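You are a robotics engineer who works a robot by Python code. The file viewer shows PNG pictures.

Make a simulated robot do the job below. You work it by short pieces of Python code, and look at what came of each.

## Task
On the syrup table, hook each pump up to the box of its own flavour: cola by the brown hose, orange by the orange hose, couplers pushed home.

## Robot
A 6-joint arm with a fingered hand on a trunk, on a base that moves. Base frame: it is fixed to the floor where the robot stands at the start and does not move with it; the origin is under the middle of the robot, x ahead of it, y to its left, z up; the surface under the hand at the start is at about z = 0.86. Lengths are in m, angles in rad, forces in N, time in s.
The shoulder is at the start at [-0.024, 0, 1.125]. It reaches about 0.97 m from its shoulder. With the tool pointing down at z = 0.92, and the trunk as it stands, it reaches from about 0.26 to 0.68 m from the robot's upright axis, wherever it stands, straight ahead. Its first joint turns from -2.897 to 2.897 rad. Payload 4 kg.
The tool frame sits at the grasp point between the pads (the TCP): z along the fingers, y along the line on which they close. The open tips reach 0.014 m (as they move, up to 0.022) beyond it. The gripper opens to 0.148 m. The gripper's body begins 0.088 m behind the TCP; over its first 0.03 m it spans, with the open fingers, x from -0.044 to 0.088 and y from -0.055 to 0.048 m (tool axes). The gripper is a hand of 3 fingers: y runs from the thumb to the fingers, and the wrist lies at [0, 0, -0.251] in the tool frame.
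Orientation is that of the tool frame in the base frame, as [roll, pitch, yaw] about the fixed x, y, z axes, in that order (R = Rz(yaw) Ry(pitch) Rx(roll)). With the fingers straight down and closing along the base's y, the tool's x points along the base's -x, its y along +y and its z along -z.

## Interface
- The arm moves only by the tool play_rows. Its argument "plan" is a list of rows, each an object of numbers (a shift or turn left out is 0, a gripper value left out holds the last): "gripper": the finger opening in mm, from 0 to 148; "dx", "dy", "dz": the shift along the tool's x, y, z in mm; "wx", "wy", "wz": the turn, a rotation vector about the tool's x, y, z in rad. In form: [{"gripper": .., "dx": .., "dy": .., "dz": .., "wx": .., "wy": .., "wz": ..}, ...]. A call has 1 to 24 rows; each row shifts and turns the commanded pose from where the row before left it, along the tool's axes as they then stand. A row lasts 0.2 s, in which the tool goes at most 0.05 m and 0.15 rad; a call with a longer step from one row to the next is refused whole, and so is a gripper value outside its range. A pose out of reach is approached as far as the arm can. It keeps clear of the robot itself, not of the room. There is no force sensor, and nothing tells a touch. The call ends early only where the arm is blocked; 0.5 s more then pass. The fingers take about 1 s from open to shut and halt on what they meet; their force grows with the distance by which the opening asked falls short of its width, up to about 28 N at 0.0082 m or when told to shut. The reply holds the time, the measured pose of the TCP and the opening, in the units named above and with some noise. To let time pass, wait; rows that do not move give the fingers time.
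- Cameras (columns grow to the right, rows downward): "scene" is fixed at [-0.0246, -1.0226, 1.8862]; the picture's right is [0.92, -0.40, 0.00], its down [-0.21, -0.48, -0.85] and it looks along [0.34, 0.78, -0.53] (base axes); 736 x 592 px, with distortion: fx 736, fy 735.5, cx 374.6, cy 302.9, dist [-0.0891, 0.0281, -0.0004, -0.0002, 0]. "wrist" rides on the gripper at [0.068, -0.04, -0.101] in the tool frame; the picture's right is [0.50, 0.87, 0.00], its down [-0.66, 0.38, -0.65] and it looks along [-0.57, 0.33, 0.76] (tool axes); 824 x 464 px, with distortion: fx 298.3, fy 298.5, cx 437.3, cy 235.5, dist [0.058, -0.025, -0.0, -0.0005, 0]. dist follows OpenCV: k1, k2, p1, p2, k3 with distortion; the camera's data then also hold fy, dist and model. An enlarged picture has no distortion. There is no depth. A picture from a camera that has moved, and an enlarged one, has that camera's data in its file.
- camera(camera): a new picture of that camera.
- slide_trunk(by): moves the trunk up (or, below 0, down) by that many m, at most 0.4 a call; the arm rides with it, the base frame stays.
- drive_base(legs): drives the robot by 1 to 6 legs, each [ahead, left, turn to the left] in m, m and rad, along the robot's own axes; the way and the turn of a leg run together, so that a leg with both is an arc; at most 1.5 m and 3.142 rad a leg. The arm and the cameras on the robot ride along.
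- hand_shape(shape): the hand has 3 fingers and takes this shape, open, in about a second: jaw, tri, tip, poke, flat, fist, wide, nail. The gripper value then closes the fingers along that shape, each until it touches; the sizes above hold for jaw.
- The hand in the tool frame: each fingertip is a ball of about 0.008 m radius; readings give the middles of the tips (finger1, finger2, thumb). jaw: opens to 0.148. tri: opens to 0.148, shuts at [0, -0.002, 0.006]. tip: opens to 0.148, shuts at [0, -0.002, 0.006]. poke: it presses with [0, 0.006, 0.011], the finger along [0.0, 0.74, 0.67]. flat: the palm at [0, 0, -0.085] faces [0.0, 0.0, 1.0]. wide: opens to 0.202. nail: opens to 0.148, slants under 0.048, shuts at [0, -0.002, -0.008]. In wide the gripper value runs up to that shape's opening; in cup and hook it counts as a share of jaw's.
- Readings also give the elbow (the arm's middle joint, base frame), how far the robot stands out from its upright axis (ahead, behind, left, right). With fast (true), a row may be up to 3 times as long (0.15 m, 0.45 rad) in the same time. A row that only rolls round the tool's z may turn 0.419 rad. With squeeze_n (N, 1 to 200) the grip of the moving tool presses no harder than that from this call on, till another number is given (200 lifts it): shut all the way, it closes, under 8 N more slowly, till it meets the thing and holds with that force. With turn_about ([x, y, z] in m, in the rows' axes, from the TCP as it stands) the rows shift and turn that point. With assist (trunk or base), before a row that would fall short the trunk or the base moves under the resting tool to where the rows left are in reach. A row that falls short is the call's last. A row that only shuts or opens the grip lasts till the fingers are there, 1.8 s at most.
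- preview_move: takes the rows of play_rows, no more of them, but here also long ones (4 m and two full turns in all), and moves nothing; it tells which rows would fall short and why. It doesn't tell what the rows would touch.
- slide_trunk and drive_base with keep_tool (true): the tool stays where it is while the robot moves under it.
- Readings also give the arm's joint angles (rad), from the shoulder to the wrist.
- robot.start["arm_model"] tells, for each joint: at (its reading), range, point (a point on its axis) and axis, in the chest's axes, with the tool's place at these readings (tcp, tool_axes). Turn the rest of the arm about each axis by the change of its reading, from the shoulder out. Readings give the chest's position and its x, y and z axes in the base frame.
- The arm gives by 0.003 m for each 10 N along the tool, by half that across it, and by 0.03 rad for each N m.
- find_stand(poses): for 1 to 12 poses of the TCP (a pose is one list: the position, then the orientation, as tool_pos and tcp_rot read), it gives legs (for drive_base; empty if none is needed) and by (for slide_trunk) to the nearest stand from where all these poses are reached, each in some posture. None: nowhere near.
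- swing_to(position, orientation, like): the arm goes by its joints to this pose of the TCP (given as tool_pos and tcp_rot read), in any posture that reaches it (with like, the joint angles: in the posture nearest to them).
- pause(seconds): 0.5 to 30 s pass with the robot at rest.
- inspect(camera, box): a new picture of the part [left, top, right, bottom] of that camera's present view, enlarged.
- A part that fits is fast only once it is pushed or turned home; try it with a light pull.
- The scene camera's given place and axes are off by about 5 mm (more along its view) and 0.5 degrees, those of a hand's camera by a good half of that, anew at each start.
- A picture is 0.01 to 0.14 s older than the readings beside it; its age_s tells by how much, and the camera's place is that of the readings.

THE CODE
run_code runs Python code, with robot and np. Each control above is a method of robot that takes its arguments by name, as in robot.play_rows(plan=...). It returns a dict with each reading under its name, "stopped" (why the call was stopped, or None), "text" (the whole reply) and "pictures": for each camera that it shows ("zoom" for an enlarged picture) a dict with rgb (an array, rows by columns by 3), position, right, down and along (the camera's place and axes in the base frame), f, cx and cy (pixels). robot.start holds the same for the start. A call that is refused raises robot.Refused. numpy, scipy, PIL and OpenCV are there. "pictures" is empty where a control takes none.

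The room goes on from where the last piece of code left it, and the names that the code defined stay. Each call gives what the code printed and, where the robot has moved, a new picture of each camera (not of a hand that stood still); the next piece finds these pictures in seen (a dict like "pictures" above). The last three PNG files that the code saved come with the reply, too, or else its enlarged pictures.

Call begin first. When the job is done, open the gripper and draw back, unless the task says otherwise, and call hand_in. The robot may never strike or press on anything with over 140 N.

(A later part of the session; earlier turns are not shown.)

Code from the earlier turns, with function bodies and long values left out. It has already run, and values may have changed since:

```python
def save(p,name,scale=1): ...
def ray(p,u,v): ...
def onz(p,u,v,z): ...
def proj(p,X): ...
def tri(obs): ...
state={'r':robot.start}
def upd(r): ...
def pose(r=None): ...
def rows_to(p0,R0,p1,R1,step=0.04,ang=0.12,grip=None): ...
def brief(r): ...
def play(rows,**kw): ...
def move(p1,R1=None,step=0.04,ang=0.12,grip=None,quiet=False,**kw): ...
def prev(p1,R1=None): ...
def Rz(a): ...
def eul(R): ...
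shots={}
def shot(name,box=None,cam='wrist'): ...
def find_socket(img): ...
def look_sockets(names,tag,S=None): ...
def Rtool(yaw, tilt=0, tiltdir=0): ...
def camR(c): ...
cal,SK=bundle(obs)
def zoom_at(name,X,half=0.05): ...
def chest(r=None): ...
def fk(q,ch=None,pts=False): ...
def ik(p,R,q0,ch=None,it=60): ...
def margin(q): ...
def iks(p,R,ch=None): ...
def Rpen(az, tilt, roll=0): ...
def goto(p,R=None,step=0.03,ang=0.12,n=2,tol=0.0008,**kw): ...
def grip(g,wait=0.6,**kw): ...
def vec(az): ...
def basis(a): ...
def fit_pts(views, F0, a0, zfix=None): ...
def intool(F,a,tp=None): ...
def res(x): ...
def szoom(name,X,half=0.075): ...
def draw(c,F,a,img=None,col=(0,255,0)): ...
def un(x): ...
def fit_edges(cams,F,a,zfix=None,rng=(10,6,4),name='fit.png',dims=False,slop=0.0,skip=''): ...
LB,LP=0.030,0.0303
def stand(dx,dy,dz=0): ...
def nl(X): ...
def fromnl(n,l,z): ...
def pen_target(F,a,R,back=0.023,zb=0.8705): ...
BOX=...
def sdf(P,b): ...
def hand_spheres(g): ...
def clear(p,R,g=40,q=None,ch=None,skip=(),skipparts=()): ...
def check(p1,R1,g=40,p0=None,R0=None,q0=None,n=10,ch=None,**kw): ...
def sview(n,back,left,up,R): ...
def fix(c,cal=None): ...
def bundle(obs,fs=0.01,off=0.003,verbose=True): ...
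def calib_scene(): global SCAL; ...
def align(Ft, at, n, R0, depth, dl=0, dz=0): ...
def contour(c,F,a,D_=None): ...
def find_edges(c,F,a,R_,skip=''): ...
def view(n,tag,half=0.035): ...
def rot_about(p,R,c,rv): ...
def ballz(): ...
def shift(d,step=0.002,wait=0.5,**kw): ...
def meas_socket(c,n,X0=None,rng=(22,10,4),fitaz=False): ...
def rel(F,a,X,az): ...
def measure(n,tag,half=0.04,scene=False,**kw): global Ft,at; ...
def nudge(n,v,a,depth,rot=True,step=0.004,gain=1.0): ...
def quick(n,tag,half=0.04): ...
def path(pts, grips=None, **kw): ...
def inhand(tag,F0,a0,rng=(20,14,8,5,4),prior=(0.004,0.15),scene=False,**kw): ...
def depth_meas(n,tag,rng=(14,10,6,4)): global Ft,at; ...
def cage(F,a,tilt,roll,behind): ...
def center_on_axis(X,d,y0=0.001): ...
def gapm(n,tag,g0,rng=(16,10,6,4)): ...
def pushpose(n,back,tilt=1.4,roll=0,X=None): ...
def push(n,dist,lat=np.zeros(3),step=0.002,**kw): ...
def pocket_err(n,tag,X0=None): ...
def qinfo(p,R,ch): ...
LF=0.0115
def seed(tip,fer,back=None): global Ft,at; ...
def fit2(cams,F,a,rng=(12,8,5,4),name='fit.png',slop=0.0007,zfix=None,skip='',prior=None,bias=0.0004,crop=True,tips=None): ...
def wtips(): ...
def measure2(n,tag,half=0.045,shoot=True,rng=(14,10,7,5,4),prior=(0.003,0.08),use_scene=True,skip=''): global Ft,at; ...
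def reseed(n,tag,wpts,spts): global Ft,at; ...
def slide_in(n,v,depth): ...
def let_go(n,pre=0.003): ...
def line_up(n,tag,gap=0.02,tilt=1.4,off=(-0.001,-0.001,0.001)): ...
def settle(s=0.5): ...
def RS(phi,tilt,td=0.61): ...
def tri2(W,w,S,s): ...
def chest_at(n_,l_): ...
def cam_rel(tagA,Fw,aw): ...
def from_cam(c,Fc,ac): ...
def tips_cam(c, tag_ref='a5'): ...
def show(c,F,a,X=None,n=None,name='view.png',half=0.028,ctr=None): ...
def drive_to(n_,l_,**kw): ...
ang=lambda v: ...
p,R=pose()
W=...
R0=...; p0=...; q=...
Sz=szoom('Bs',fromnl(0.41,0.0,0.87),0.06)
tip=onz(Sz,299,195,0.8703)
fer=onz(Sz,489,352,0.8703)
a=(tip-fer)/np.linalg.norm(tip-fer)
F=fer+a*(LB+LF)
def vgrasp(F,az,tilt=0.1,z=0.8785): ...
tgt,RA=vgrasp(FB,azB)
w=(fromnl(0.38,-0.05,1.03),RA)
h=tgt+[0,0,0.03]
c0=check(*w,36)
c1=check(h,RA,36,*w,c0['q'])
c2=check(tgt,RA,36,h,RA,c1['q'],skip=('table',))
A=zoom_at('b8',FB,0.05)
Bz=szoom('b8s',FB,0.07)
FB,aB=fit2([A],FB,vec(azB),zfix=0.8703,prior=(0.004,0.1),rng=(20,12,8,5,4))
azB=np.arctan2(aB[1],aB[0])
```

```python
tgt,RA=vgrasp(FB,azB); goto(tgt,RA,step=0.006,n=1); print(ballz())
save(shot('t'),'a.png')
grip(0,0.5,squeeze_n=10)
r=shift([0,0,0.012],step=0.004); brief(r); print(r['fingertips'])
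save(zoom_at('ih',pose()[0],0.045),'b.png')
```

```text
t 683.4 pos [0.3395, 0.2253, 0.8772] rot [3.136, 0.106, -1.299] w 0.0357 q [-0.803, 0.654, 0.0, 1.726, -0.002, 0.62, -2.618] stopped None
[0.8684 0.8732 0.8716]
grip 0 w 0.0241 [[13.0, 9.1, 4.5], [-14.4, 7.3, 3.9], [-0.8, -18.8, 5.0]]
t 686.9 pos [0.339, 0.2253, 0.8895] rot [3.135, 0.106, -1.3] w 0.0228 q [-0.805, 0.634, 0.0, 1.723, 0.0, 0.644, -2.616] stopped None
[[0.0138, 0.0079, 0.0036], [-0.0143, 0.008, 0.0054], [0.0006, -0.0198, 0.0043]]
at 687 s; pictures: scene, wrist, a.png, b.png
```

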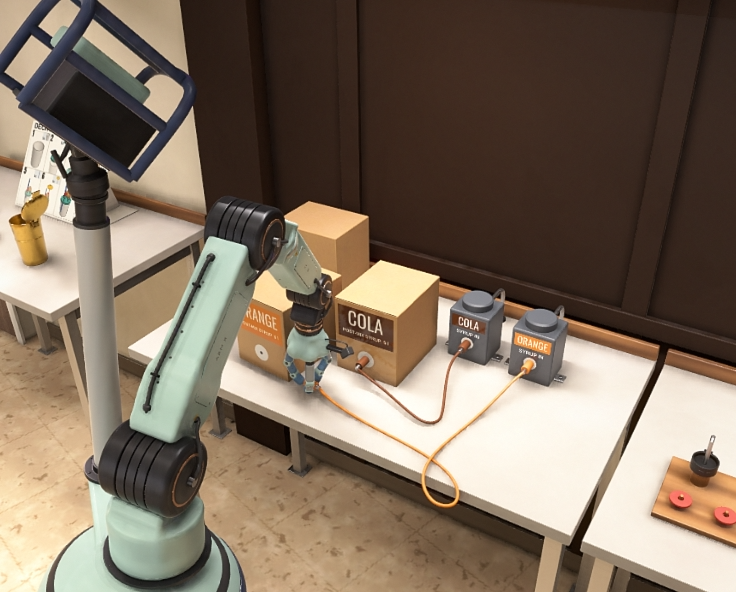

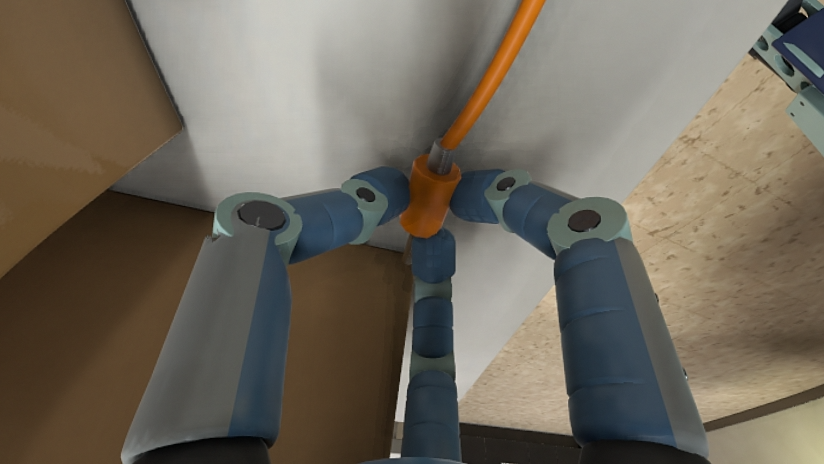

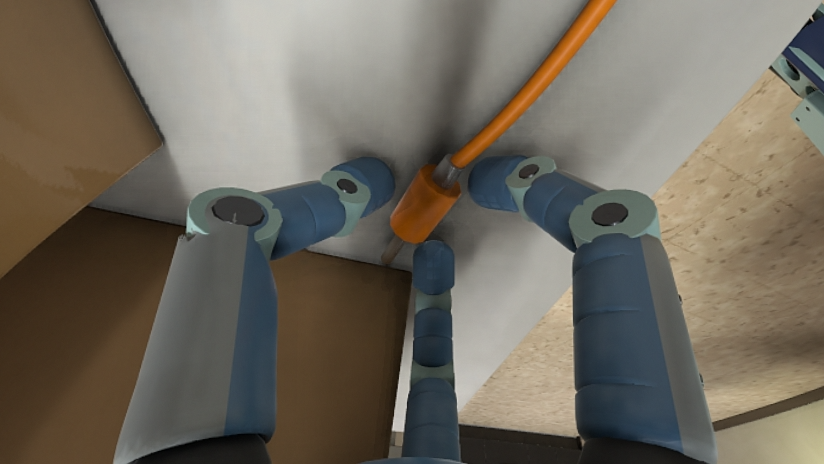

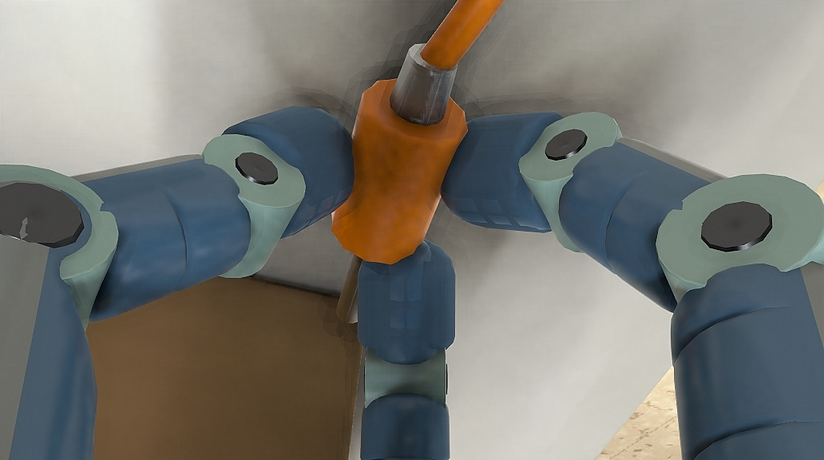

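```python
P0=fromnl(0.38,-0.015,0.892)
q=state['r']['joint angles']; p0,R0=pose(); W=[(P0,Rtool(0.61+1.2,0.0)),(P0,Rtool(0.61+0.0)),(P0,Rtool(0.61-0.7)),(P0,Rtool(0.61-1.2))]
for p1,R1 in W:
    c=check(p1,R1,22,p0,R0,q,skip=('table',)); print(c); q=c['q']; p0,R0=p1,R1; assert c['clear'][0]>0.008 and c['margin']>0.1 and c['err']<0.002
r=move(*W[0],step=0.008,ang=0.05); r=move(*W[1],ang=0.1); print(r['fingertips']); save(shot('t'),'a.png')
r=move(*W[2],ang=0.1); print(r['fingertips']); save(shot('t'),'b.png')
save(szoom('ts',fromnl(0.42,-0.15,0.88),0.25),'c.png',1.5)
```

```text
{'clear': (0.015, 'ob', 'knuckle'), 'margin': 0.41, 'jump': 0.02, 'err': 0.0, 'q': array([-0.85,  0.6 ,  0.  ,  1.79, -0.16,  0.67, -2.41])}
{'clear': (0.018, 'ob', 'knuckle'), 'margin': 0.71, 'jump': 0.12, 'err': 0.0, 'q': array([-0.85,  0.6 ,  0.  ,  1.79, -0.16,  0.67, -1.21])}
{'clear': (0.027, 'ob', 'palm'), 'margin': 0.78, 'jump': 0.07, 'err': 0.0, 'q': array([-0.85,  0.6 ,  0.  ,  1.79, -0.16,  0.67, -0.51])}
{'clear': (0.022, 'ob', 'knuckle'), 'margin': 0.78, 'jump': 0.05, 'err': 0.0, 'q': array([-0.85,  0.6 ,  0.  ,  1.79, -0.16,  0.67, -0.01])}
t 688.2 pos [0.3192, 0.2064, 0.8922] rot [-3.139, -0.001, -1.328] w 0.0228 q [-0.853, 0.602, 0.0, 1.782, -0.166, 0.674, -2.405] stopped None
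t 691.2 pos [0.3214, 0.205, 0.8912] rot [-3.139, 0.003, -2.534] w 0.0236 q [-0.85, 0.6, 0.0, 1.785, -0.166, 0.672, -1.203] stopped None
[[0.0144, 0.0066, 0.0041], [-0.0133, 0.0073, 0.0036], [-0.0001, -0.0192, 0.0062]]
t 693.5 pos [0.3211, 0.2052, 0.8914] rot [3.141, 0.001, 3.05] w 0.0227 q [-0.85, 0.6, 0.0, 1.784, -0.159, 0.674, -0.511] stopped None
[[0.0148, 0.0061, 0.0039], [-0.0125, 0.006, 0.0041], [-0.0002, -0.018, 0.0049]]
at 694 s; pictures: scene, wrist, a.png, b.png, c.png
```

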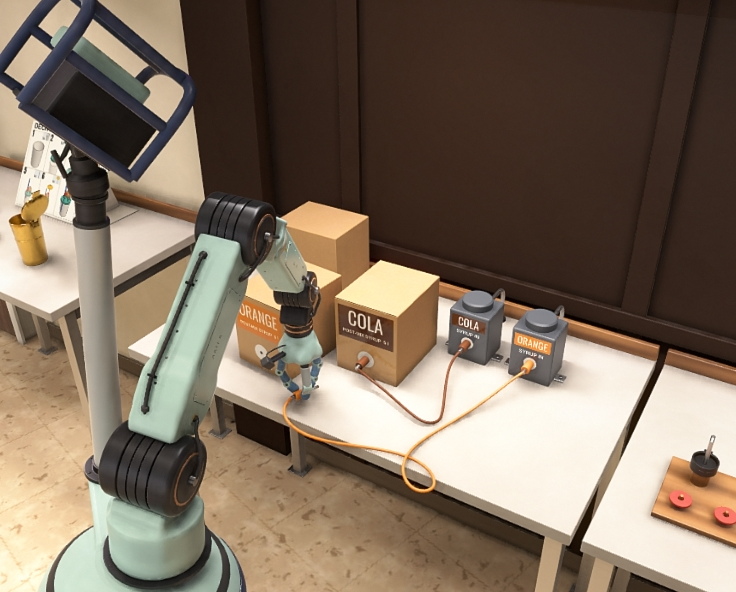

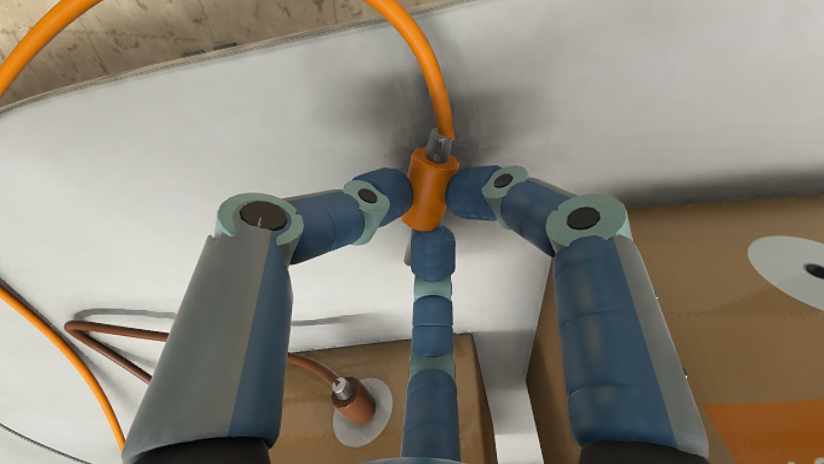

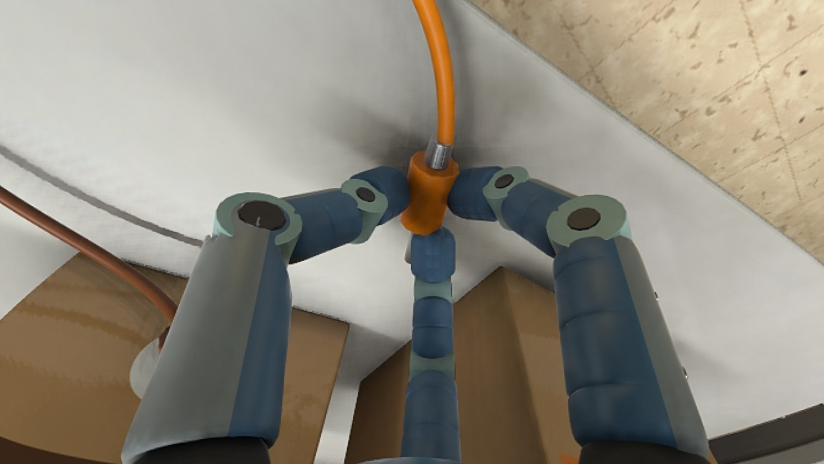

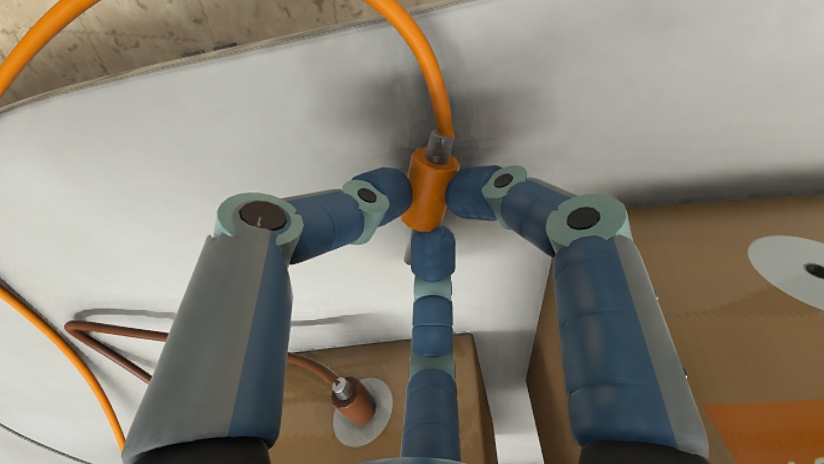

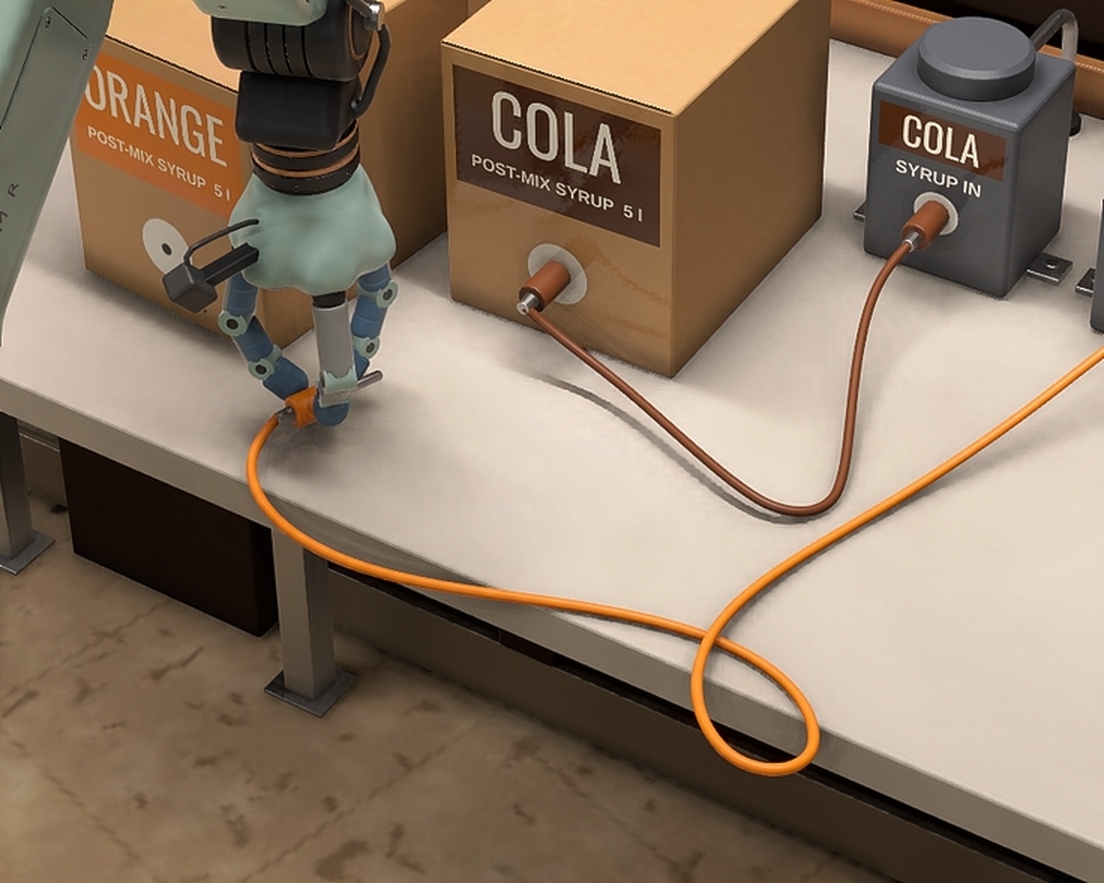

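```python
W2=(fromnl(0.375,-0.005,0.892),Rtool(0.61-1.6)); c=check(*W2,22,skip=('table',)); print(c); assert c['clear'][0]>0.008
r=move(*W2,ang=0.1); r=settle(2.0); print(r['fingertips'])
save(szoom('ts',fromnl(0.42,-0.15,0.88),0.25),'a.png')
r=move(P0,Rtool(0.61),ang=0.1); r=settle(); print(r['fingertips']); save(shot('t'),'b.png')
save(szoom('ts',fromnl(0.42,-0.15,0.88),0.25),'c.png')
```

```text
{'clear': (0.012, 'ob', 'knuckle'), 'margin': 0.77, 'jump': 0.09, 'err': 0.0, 'q': array([-0.87,  0.6 ,  0.  ,  1.8 , -0.16,  0.67,  0.41])}
t 695.8 pos [0.3092, 0.2098, 0.8937] rot [3.139, -0.002, 2.149] w 0.0223 q [-0.874, 0.595, 0.0, 1.794, -0.162, 0.672, 0.415] stopped None
[[0.0146, 0.0076, 0.0042], [-0.0125, 0.006, 0.0041], [-0.0002, -0.018, 0.0049]]
t 701.3 pos [0.3192, 0.206, 0.8914] rot [3.141, 0.0, -2.534] w 0.0218 q [-0.853, 0.604, 0.0, 1.78, -0.159, 0.679, -1.206] stopped None
[[0.0135, 0.0073, 0.0042], [-0.013, 0.007, 0.0047], [-0.0001, -0.0169, 0.0054]]
at 702 s; pictures: scene, wrist, a.png, b.png, c.png
```

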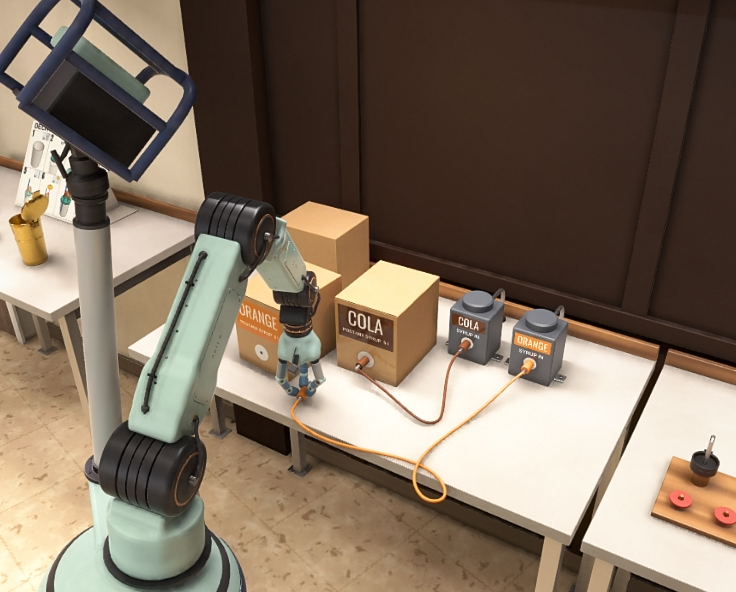

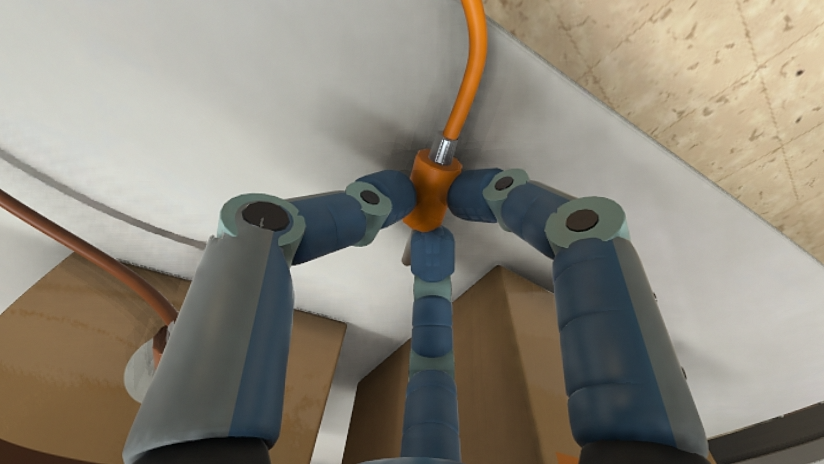

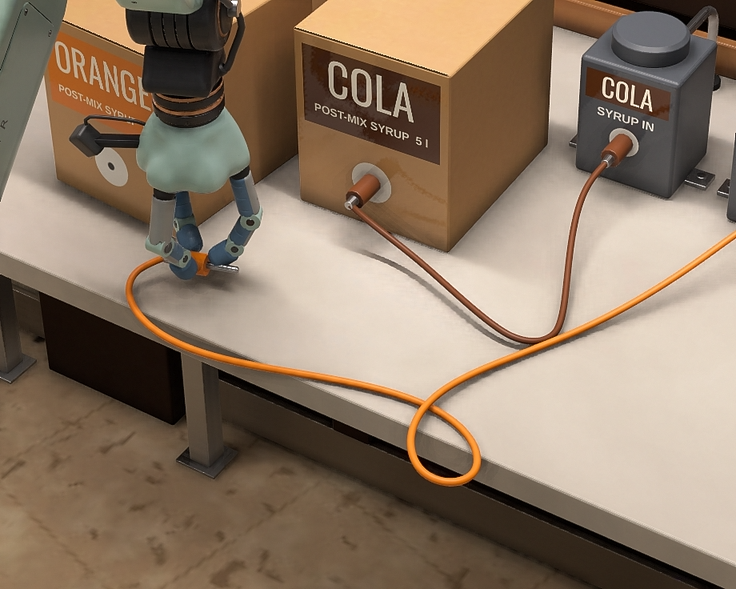

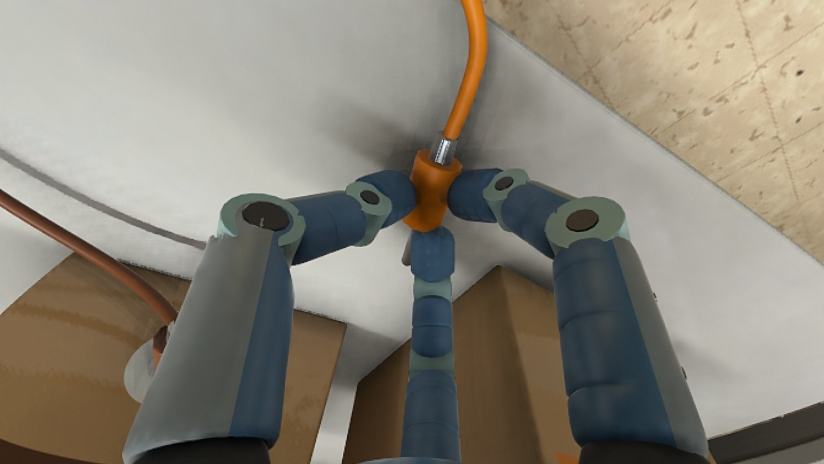

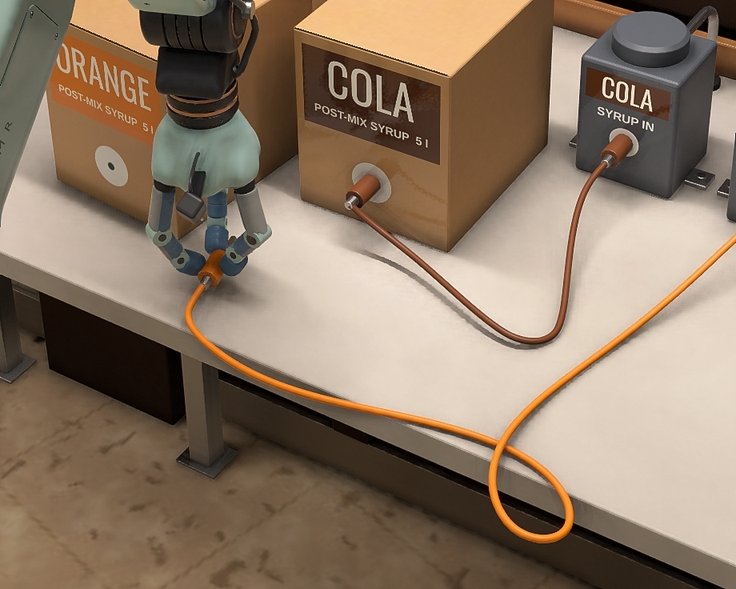

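```python
W=[(fromnl(0.345,0.0,0.90),Rtool(0.61-0.5)),(fromnl(0.335,0.08,0.905),Rtool(0.61-1.0)),(fromnl(0.335,0.155,0.905),Rtool(0.61-1.3))]
q=state['r']['joint angles']; p0,R0=pose()
for p1,R1 in W:
    c=check(p1,R1,22,p0,R0,q); print(c); q=c['q']; p0,R0=p1,R1; assert c['clear'][0]>0.012 and c['margin']>0.1 and c['err']<0.002
for w in W: r=move(*w,step=0.012,ang=0.1); print(r['fingertips'])
r=settle(1.0); save(shot('t'),'b.png')
save(szoom('ts',fromnl(0.42,-0.1,0.88),0.28),'c.png',1.5)
```

```text
{'clear': (0.019, 'table', 'tip'), 'margin': 0.67, 'jump': 0.06, 'err': 0.0, 'q': array([-0.9 ,  0.53,  0.  ,  1.9 , -0.18,  0.63, -0.65])}
{'clear': (0.022, 'ob', 'knuckle'), 'margin': 0.67, 'jump': 0.07, 'err': 0.0, 'q': array([-1.06,  0.58,  0.  ,  1.83, -0.18,  0.68,  0.02])}
{'clear': (0.028, 'ob', 'knuckle'), 'margin': 0.75, 'jump': 0.04, 'err': 0.0, 'q': array([-1.19,  0.66,  0.  ,  1.68, -0.18,  0.75,  0.43])}
t 703.2 pos [0.2834, 0.1971, 0.9013] rot [-3.136, 0.0, -3.033] w 0.0228 q [-0.902, 0.534, 0.0, 1.894, -0.18, 0.642, -0.637] stopped None
[[0.0144, 0.0074, 0.0037], [-0.013, 0.007, 0.0047], [-0.0001, -0.0161, 0.0035]]
t 705.1 pos [0.2285, 0.2581, 0.9052] rot [3.141, -0.004, 2.752] w 0.021 q [-1.061, 0.579, 0.0, 1.824, -0.178, 0.681, 0.014] stopped None
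[[0.0113, 0.0031, 0.0021], [-0.0131, 0.0014, 0.0032], [0.0005, -0.0088, 0.0009]]
t 707.0 pos [0.1856, 0.3181, 0.9053] rot [-3.138, 0.004, 2.452] w 0.0001 q [-1.189, 0.665, 0.0, 1.679, -0.183, 0.763, 0.435] stopped None
[[0.0062, 0.0037, 0.0053], [-0.0057, 0.0036, 0.0054], [-0.0003, -0.0062, 0.0061]]
at 708 s; pictures: scene, wrist, b.png, c.png
```

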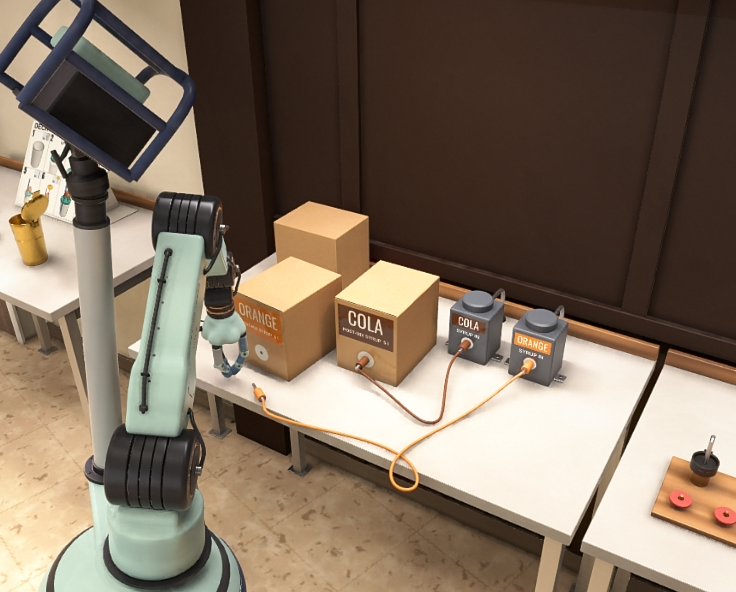

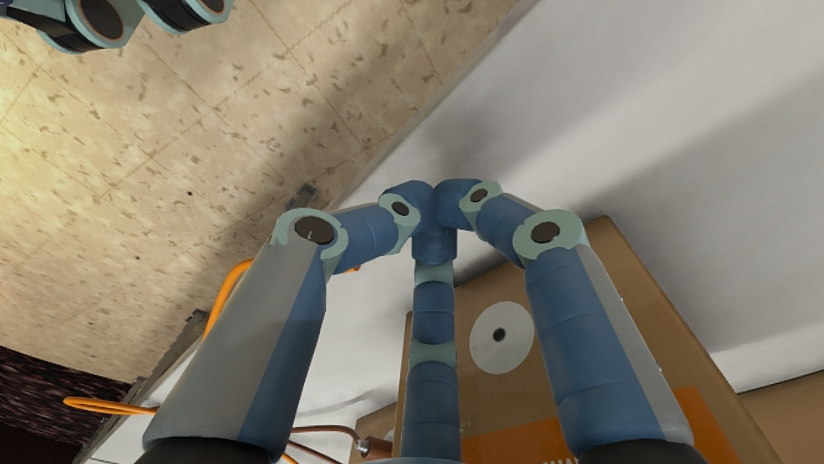

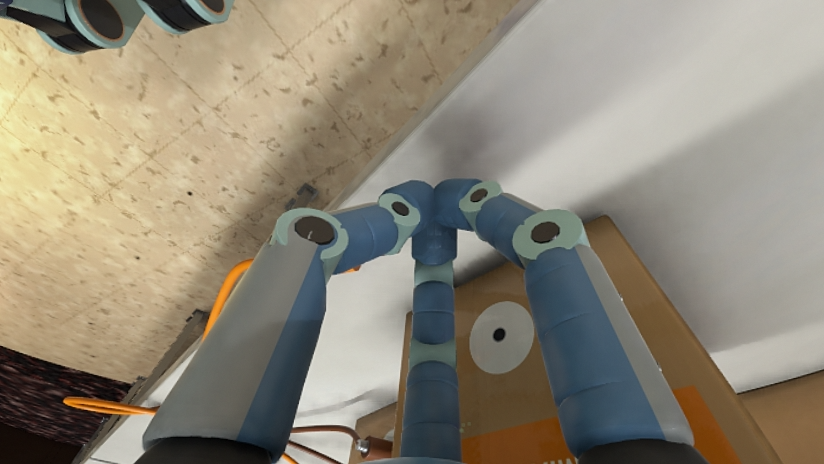

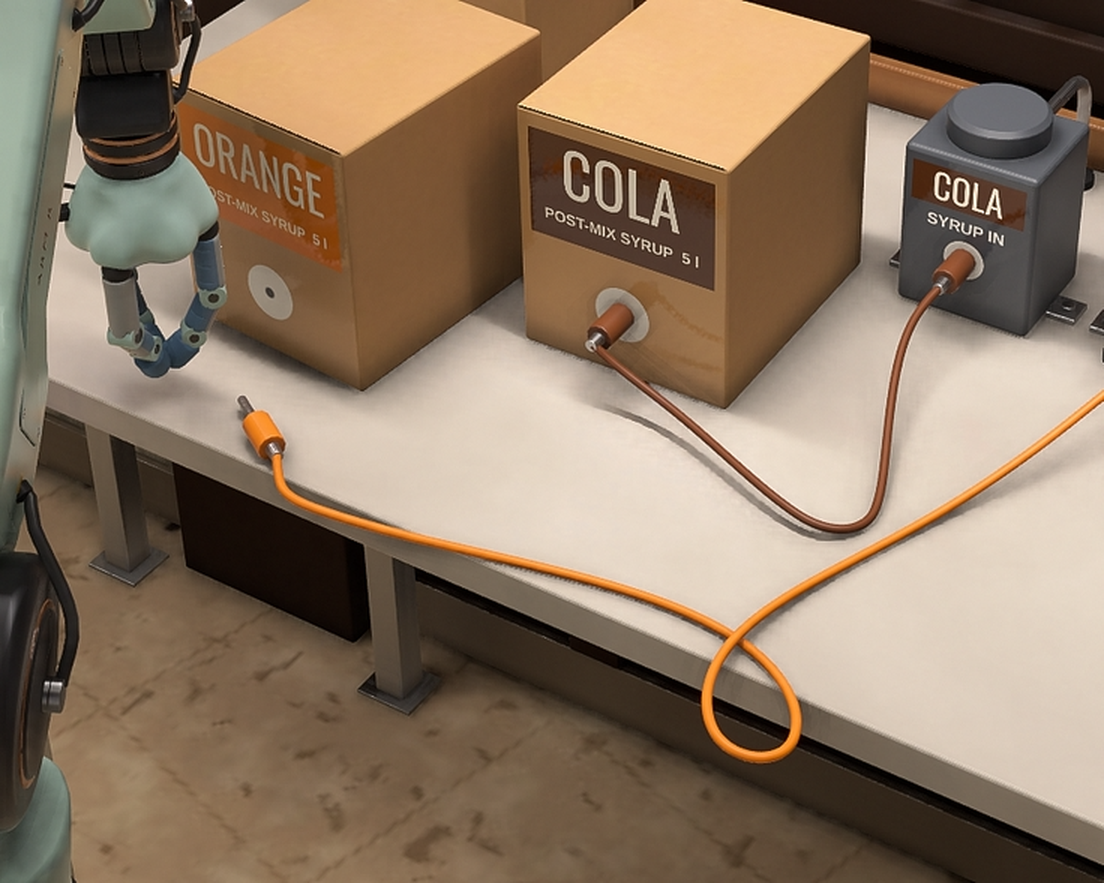

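```python
p,R=pose(); w=(fromnl(0.30,0.155,1.0),R); print(check(*w,0)); r=move(*w,step=0.02)
Sz=szoom('Bs',fromnl(0.335,0.07,0.87),0.07); save(Sz,'b.png',1.5)
S=fix(shots['ts']); tip=onz(S,243/1.5,400/1.5,0.8703); fer=onz(S,276/1.5,455/1.5,0.8703); a=(tip-fer)/np.linalg.norm(tip-fer); F=fer+a*(LB+LF); print(np.linalg.norm(tip-fer))
FB,aB=fit2([Sz],F,a,zfix=0.8703,prior=(0.004,0.1),rng=(24,14,8,5,4)); azB=np.arctan2(aB[1],aB[0]); print(nl(FB),azB-0.61)
def inspose(th,tilt=0.8,depth=0.0):
    R=Rpen(0.525+th,tilt); return SK['ob'][:3]+vec(0.525)*depth-R@np.array([0,-0.028,0.044]),R
for st in [(-0.15,0.4),(-0.15,0.45),(-0.18,0.45),(-0.12,0.45),(-0.12,0.5)]:
    ch=chest_at(*st); Rg=Rpen(azB,0.76); tg=pen_target(FB,vec(azB),Rg,0.02,0.871)
    print(st,'pick',[(np.round(q,2).tolist(),round(float(margin(q)),2),clear(tg,Rg,34,q,ch,skip=('table',))) for q in iks(tg,Rg,ch) if q[5]>0])
    print('    ins',qinfo(*inspose(0.45),ch),qinfo(*inspose(0),ch),qinfo(*inspose(-0.15),ch),'push',qinfo(*pushpose('ob',0.04),ch))
```

```text
{'clear': (0.042, 'table', 'tip'), 'margin': 0.83, 'jump': 0.02, 'err': 0.0, 'q': array([-1.25,  0.46,  0.  ,  1.74, -0.16,  0.91,  0.46])}
t 709.6 pos [0.1583, 0.2986, 0.9996] rot [-3.139, 0.002, 2.456] w 0.0001 q [-1.246, 0.459, 0.0, 1.738, -0.162, 0.911, 0.457] stopped None
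0.06451925013232472
fit F [0.233  0.2621 0.8702] az 1.654 el 0.008 sd [0.7 1.3 0.5] [0.004 0.009] cost 8.0 n [94] nuis [[0.0, -0.1, -0.2, -0.2, 0.0, 0.1, -0.1, 0.1, -0.1]]
[0.341 0.081 0.87 ] 1.0437631244614183
(-0.15, 0.4) pick [([0.26, 0.99, 0.0, 1.14, 0.77, 1.3, 0.84], 0.71, (0.046, 'ob', 'cam'))]
    ins [([0.17, 0.66, 0.0, 1.75, 1.36, 0.75, 0.87], 0.82)] [([0.03, 0.54, 0.0, 2.03, 2.17, 0.48, 0.51], 0.53)] [([-0.04, 0.52, 0.0, 2.09, 2.56, 0.43, 0.3], 0.3)] push [([0.11, 0.86, 0.0, 2.11, 2.5, 1.37, 0.04], 0.37)]
(-0.15, 0.45) pick [([0.31, 1.12, 0.0, 0.86, 0.74, 1.44, 0.92], 0.57, (0.046, 'ob', 'cam'))]
    ins [([0.23, 0.73, 0.0, 1.6, 1.25, 0.82, 0.97], 0.97)] [([0.11, 0.59, 0.0, 1.92, 1.95, 0.49, 0.68], 0.64)] [([0.05, 0.56, 0.0, 1.99, 2.31, 0.42, 0.48], 0.55)] push [([0.2, 0.88, 0.0, 1.99, 2.4, 1.31, 0.12], 0.47)]
(-0.18, 0.45) pick [([0.27, 1.21, 0.0, 0.67, 0.74, 1.49, 1.01], 0.51, (0.046, 'ob', 'cam'))]
    ins [([0.19, 0.77, 0.0, 1.5, 1.22, 0.81, 1.04], 1.06)] [([0.07, 0.62, 0.0, 1.84, 1.91, 0.45, 0.76], 0.73)] [([0.01, 0.6, 0.0, 1.9, 2.29, 0.37, 0.54], 0.57)] push [([0.15, 0.89, 0.0, 1.92, 2.43, 1.26, 0.14], 0.43)]
(-0.12, 0.45) pick [([0.34, 1.06, 0.0, 1.0, 0.73, 1.4, 0.84], 0.6, (0.046, 'ob', 'cam'))]
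    ins [([0.28, 0.7, 0.0, 1.68, 1.27, 0.83, 0.89], 0.89)] [([0.16, 0.56, 0.0, 2.0, 1.98, 0.53, 0.61], 0.56)] [([0.09, 0.53, 0.0, 2.07, 2.32, 0.47, 0.44], 0.5)] push [([0.25, 0.87, 0.0, 2.06, 2.35, 1.36, 0.09], 0.51)]
(-0.12, 0.5) pick [([0.38, 1.25, 0.0, 0.6, 0.71, 1.59, 0.95], 0.42, (0.046, 'ob', 'cam'))]
    ins [([0.33, 0.78, 0.0, 1.51, 1.17, 0.9, 0.99], 1.06)] [([0.23, 0.61, 0.0, 1.87, 1.78, 0.55, 0.77], 0.7)] [([0.17, 0.58, 0.0, 1.95, 2.09, 0.46, 0.62], 0.62)] push [([0.32, 0.9, 0.0, 1.93, 2.26, 1.31, 0.18], 0.6)]
at 710 s; pictures: scene, wrist, b.png, fit.png
```

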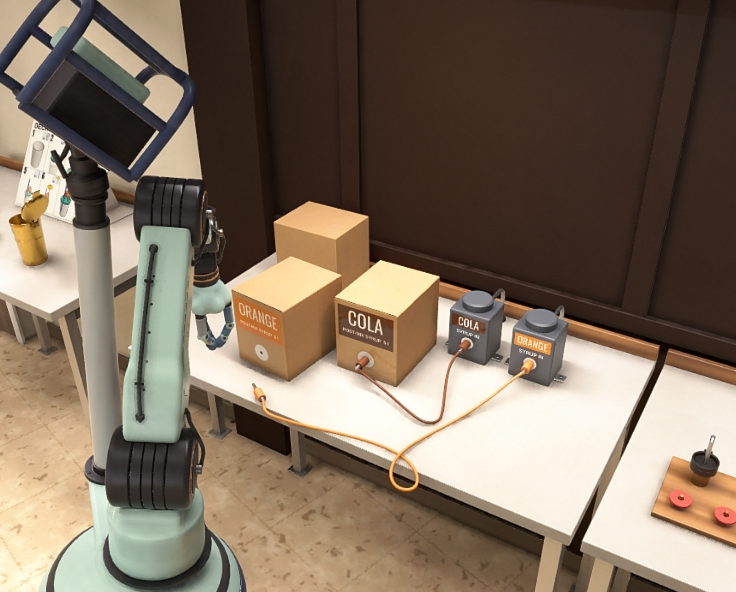

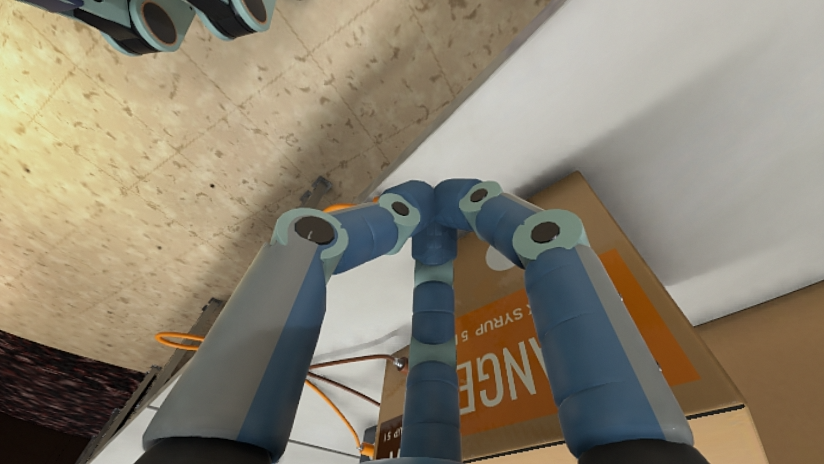

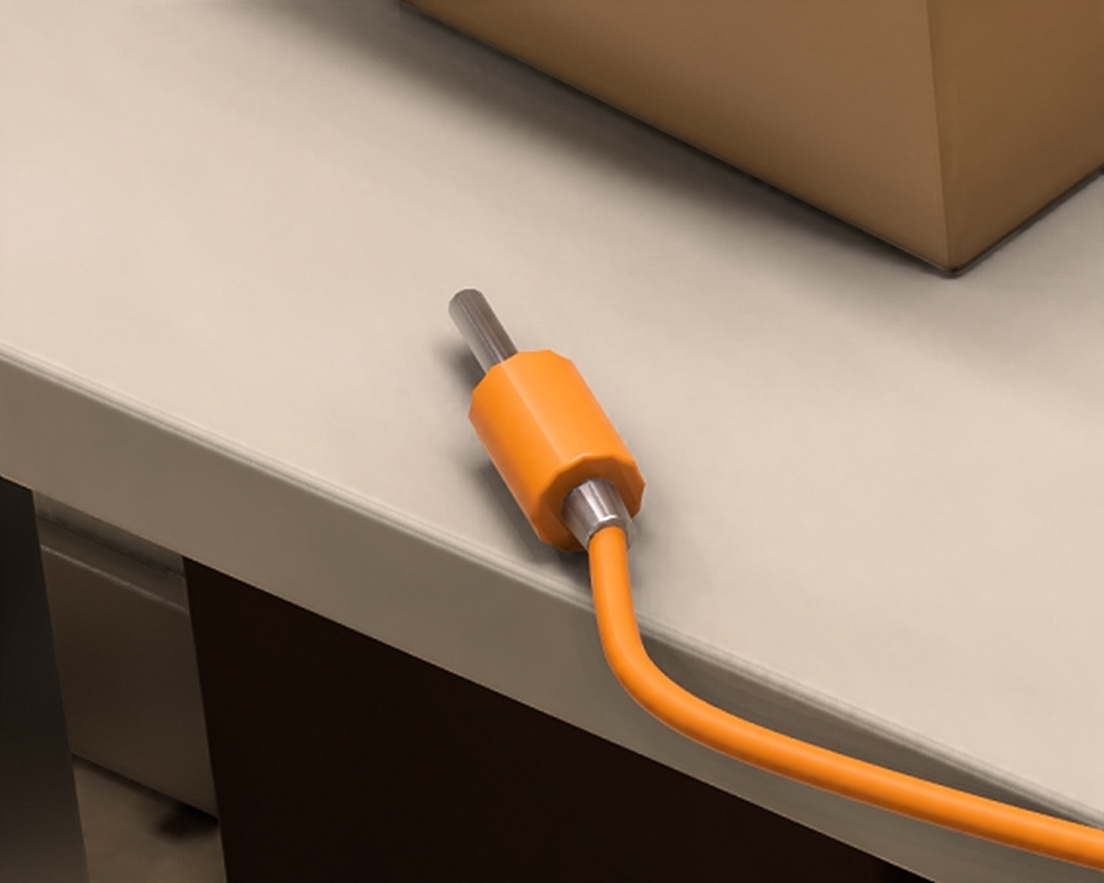

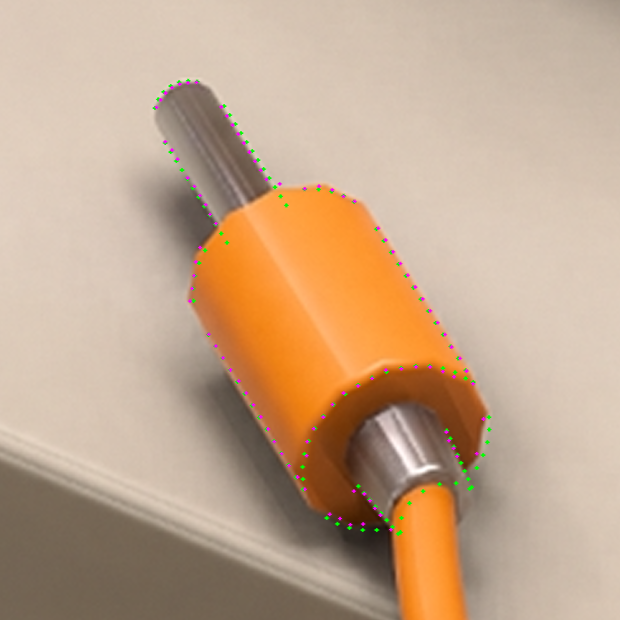

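```python
p,R=pose(); print(nl(p)); 
p1=fromnl(0.24,0.13,1.16)
print(check(p+[0,0,0.16],R,0), check(p1,R,0))
r=move(fromnl(0.27,0.155,1.16),R); r=move(p1,R); settle()
print(state['r']['text'])
```

```text
[0.301 0.154 1.   ]
{'clear': (0.077, 'ob', 'knuckle'), 'margin': 0.69, 'jump': 0.04, 'err': 0.0, 'q': array([-1.29,  0.31,  0.  ,  1.49, -0.13,  1.32,  0.43])} {'clear': (0.083, 'ob', 'knuckle'), 'margin': 0.75, 'jump': 0.04, 'err': 0.0, 'q': array([-1.33,  0.14,  0.  ,  1.72, -0.14,  1.25,  0.48])}
t 710.5 pos [0.1484, 0.2941, 1.0557] rot [-3.139, 0.001, 2.456] w 0.0001 q [-1.274, 0.372, 0.0, 1.702, -0.15, 1.037, 0.463] stopped None
t 710.7 pos [0.1484, 0.2937, 1.0557] rot [-3.138, 0.002, 2.456] w 0.0001 q [-1.274, 0.372, 0.0, 1.702, -0.148, 1.038, 0.463] stopped None
time: 711.2
tool_pos: [0.1485, 0.2938, 1.0556]
tcp_rot: [-3.138, 0.002, 2.456]
gripper_width: 0.0001
shape: jaw
fingertips: [[0.0062, 0.0037, 0.0053], [-0.0057, 0.0036, 0.0054], [-0.0003, -0.0062, 0.0061]]
joint angles: [-1.274, 0.372, 0.0, 1.702, -0.148, 1.038, 0.463]
elbow: [0.0732, -0.0093, 1.4495]
trunk travel left (down, up): [-0.275, 0.042]
robot x, y, heading: [0.0013, -0.1746, -0.0]
stands out: [0.26, 0.278, 0.522, 0.26]
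chest position: [-0.0506, -0.1753, 1.1291]
chest axes: [[0.9912, -0.0014, -0.1322], [0.0014, 1.0, 0.0], [0.1322, -0.0002, 0.9912]]
at 711 s; pictures: scene, wrist
```

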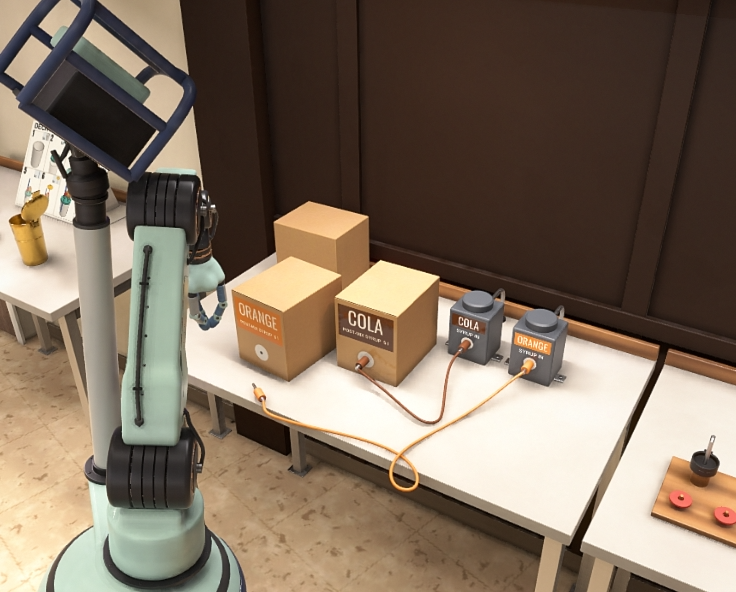

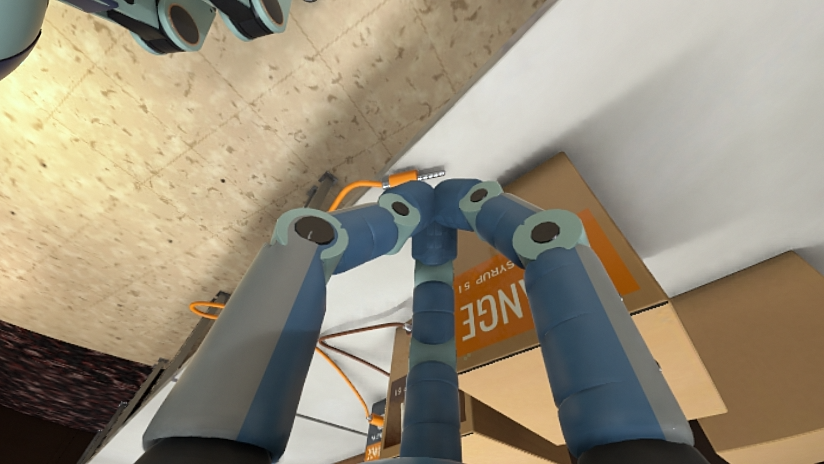

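```python
p,R=pose()
print(robot.preview_move(plan=rows_to(p,R,p+[0,0,0.1],R,0.04))['text'])
print(nl(p), nl([0.0013,-0.1746,0]))
```

```text
would fall short: row 1, 2, 3 (row 1: the arm would meet the robot's body; short by 0.034 m and 0.0 rad; no clear posture reaches the last pose from here; it does with the base -0.1 m ahead and 0.0 to the left; it does with the tool turned by [-0.209, 0.175, 0.0] rad about the base axes; with assist the robot looks for a place from which the rows are in reach)
fingertips at the last pose, as now bent (base frame): [[0.145, 0.299, 1.149], [0.154, 0.291, 1.149], [0.143, 0.288, 1.149]]
[0.29  0.156 1.056] [-0.099 -0.144  0.   ]
at 711 s; pictures: scene, wrist
```

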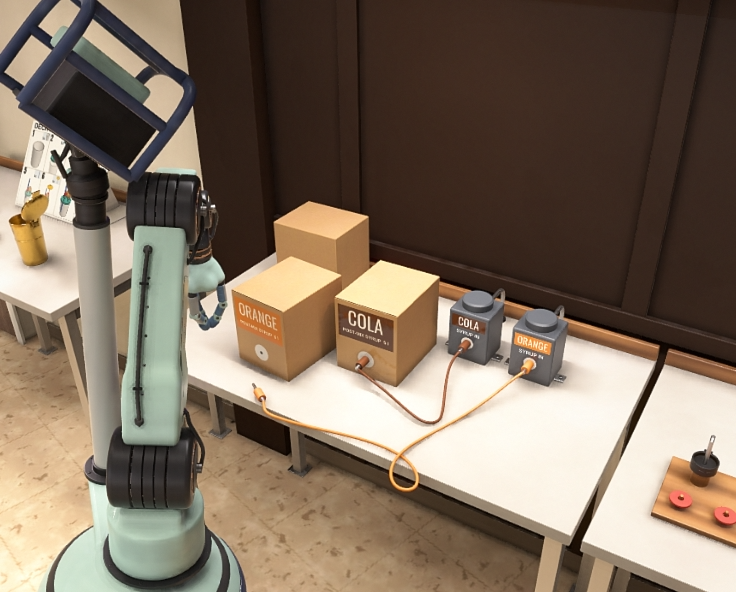

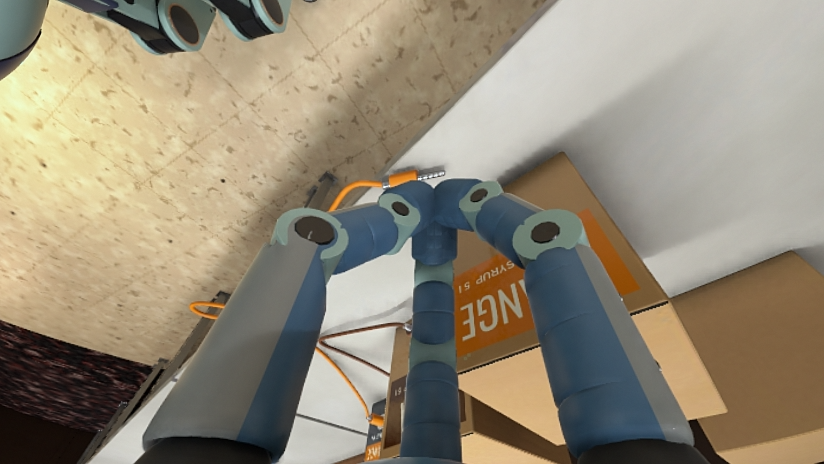

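```python
S=fix(dict(seen['scene'],cam='scene'))
for uv in [(72,317),(0,290),(130,290),(130,200),(186,378),(275,253),(30,262)]:
    print(uv,nl(onz(S,*uv,0.86)))
ch=chest_at(-0.15,0.45)
Rg=Rpen(azB,0.76); pg=pen_target(FB,vec(azB),Rg,0.02,0.871)
print(qinfo(pg,Rg,ch))
for th in (0.5,0.25,0):
    print(th,qinfo(*inspose(th),ch), clear(*inspose(th),g=20))
print(qinfo(*pushpose('ob',0.06),ch),qinfo(*pushpose('ob',0.04),ch))
```

```text
(72, 317) [0.332 0.707 0.86 ]
(0, 290) [0.315 1.002 0.86 ]
(130, 290) [0.511 0.681 0.86 ]
(130, 200) [0.944 1.162 0.86 ]
(186, 378) [0.3   0.261 0.86 ]
(275, 253) [0.893 0.472 0.86 ]
(30, 262) [0.466 1.072 0.86 ]
[([0.31, 1.12, 0.0, 0.85, 0.74, 1.44, 0.92], 0.57)]
0.5 [([0.24, 0.75, 0.0, 1.55, 1.2, 0.86, 0.98], 1.02)] (0.022, 'ob', 'dist')
0.25 [([0.19, 0.66, 0.0, 1.76, 1.5, 0.66, 0.88], 0.8)] (0.026, 'ob', 'dist')
0 [([0.11, 0.59, 0.0, 1.92, 1.95, 0.49, 0.68], 0.64)] (0.027, 'ob', 'dist')
[([0.23, 0.87, 0.0, 2.04, 2.37, 1.35, 0.09], 0.49)] [([0.2, 0.88, 0.0, 1.99, 2.4, 1.31, 0.12], 0.47)]
at 711 s; pictures: none, as the robot has not moved
```

```python
r=drive_to(-0.15,0.45); print(r['text'])
```

```text
t 715.9 pos [-0.2433, 0.7561, 1.0568] rot [-3.14, 0.002, 2.471] w 0.0001 q [-1.272, 0.372, 0.0, 1.702, -0.148, 1.038, 0.461] stopped None
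base [-0.148  0.454  0.   ] 0.014 hand [0.234 0.759 1.057]
time: 715.9
tool_pos: [-0.2433, 0.7561, 1.0568]
tcp_rot: [-3.14, 0.002, 2.471]
gripper_width: 0.0001
shape: jaw
fingertips: [[0.0062, 0.0037, 0.0053], [-0.0057, 0.0036, 0.0054], [-0.0003, -0.0062, 0.0061]]
joint angles: [-1.272, 0.372, 0.0, 1.702, -0.148, 1.038, 0.461]
elbow: [-0.3148, 0.4517, 1.4498]
trunk travel left (down, up): [-0.275, 0.042]
robot x, y, heading: [-0.3815, 0.2875, 0.014]
stands out: [0.26, 0.278, 0.521, 0.26]
chest position: [-0.4358, 0.2845, 1.1301]
chest axes: [[0.9911, 0.0147, -0.1323], [-0.0148, 0.9999, 0.0006], [0.1323, 0.0013, 0.9912]]
at 716 s; pictures: scene, wrist
```

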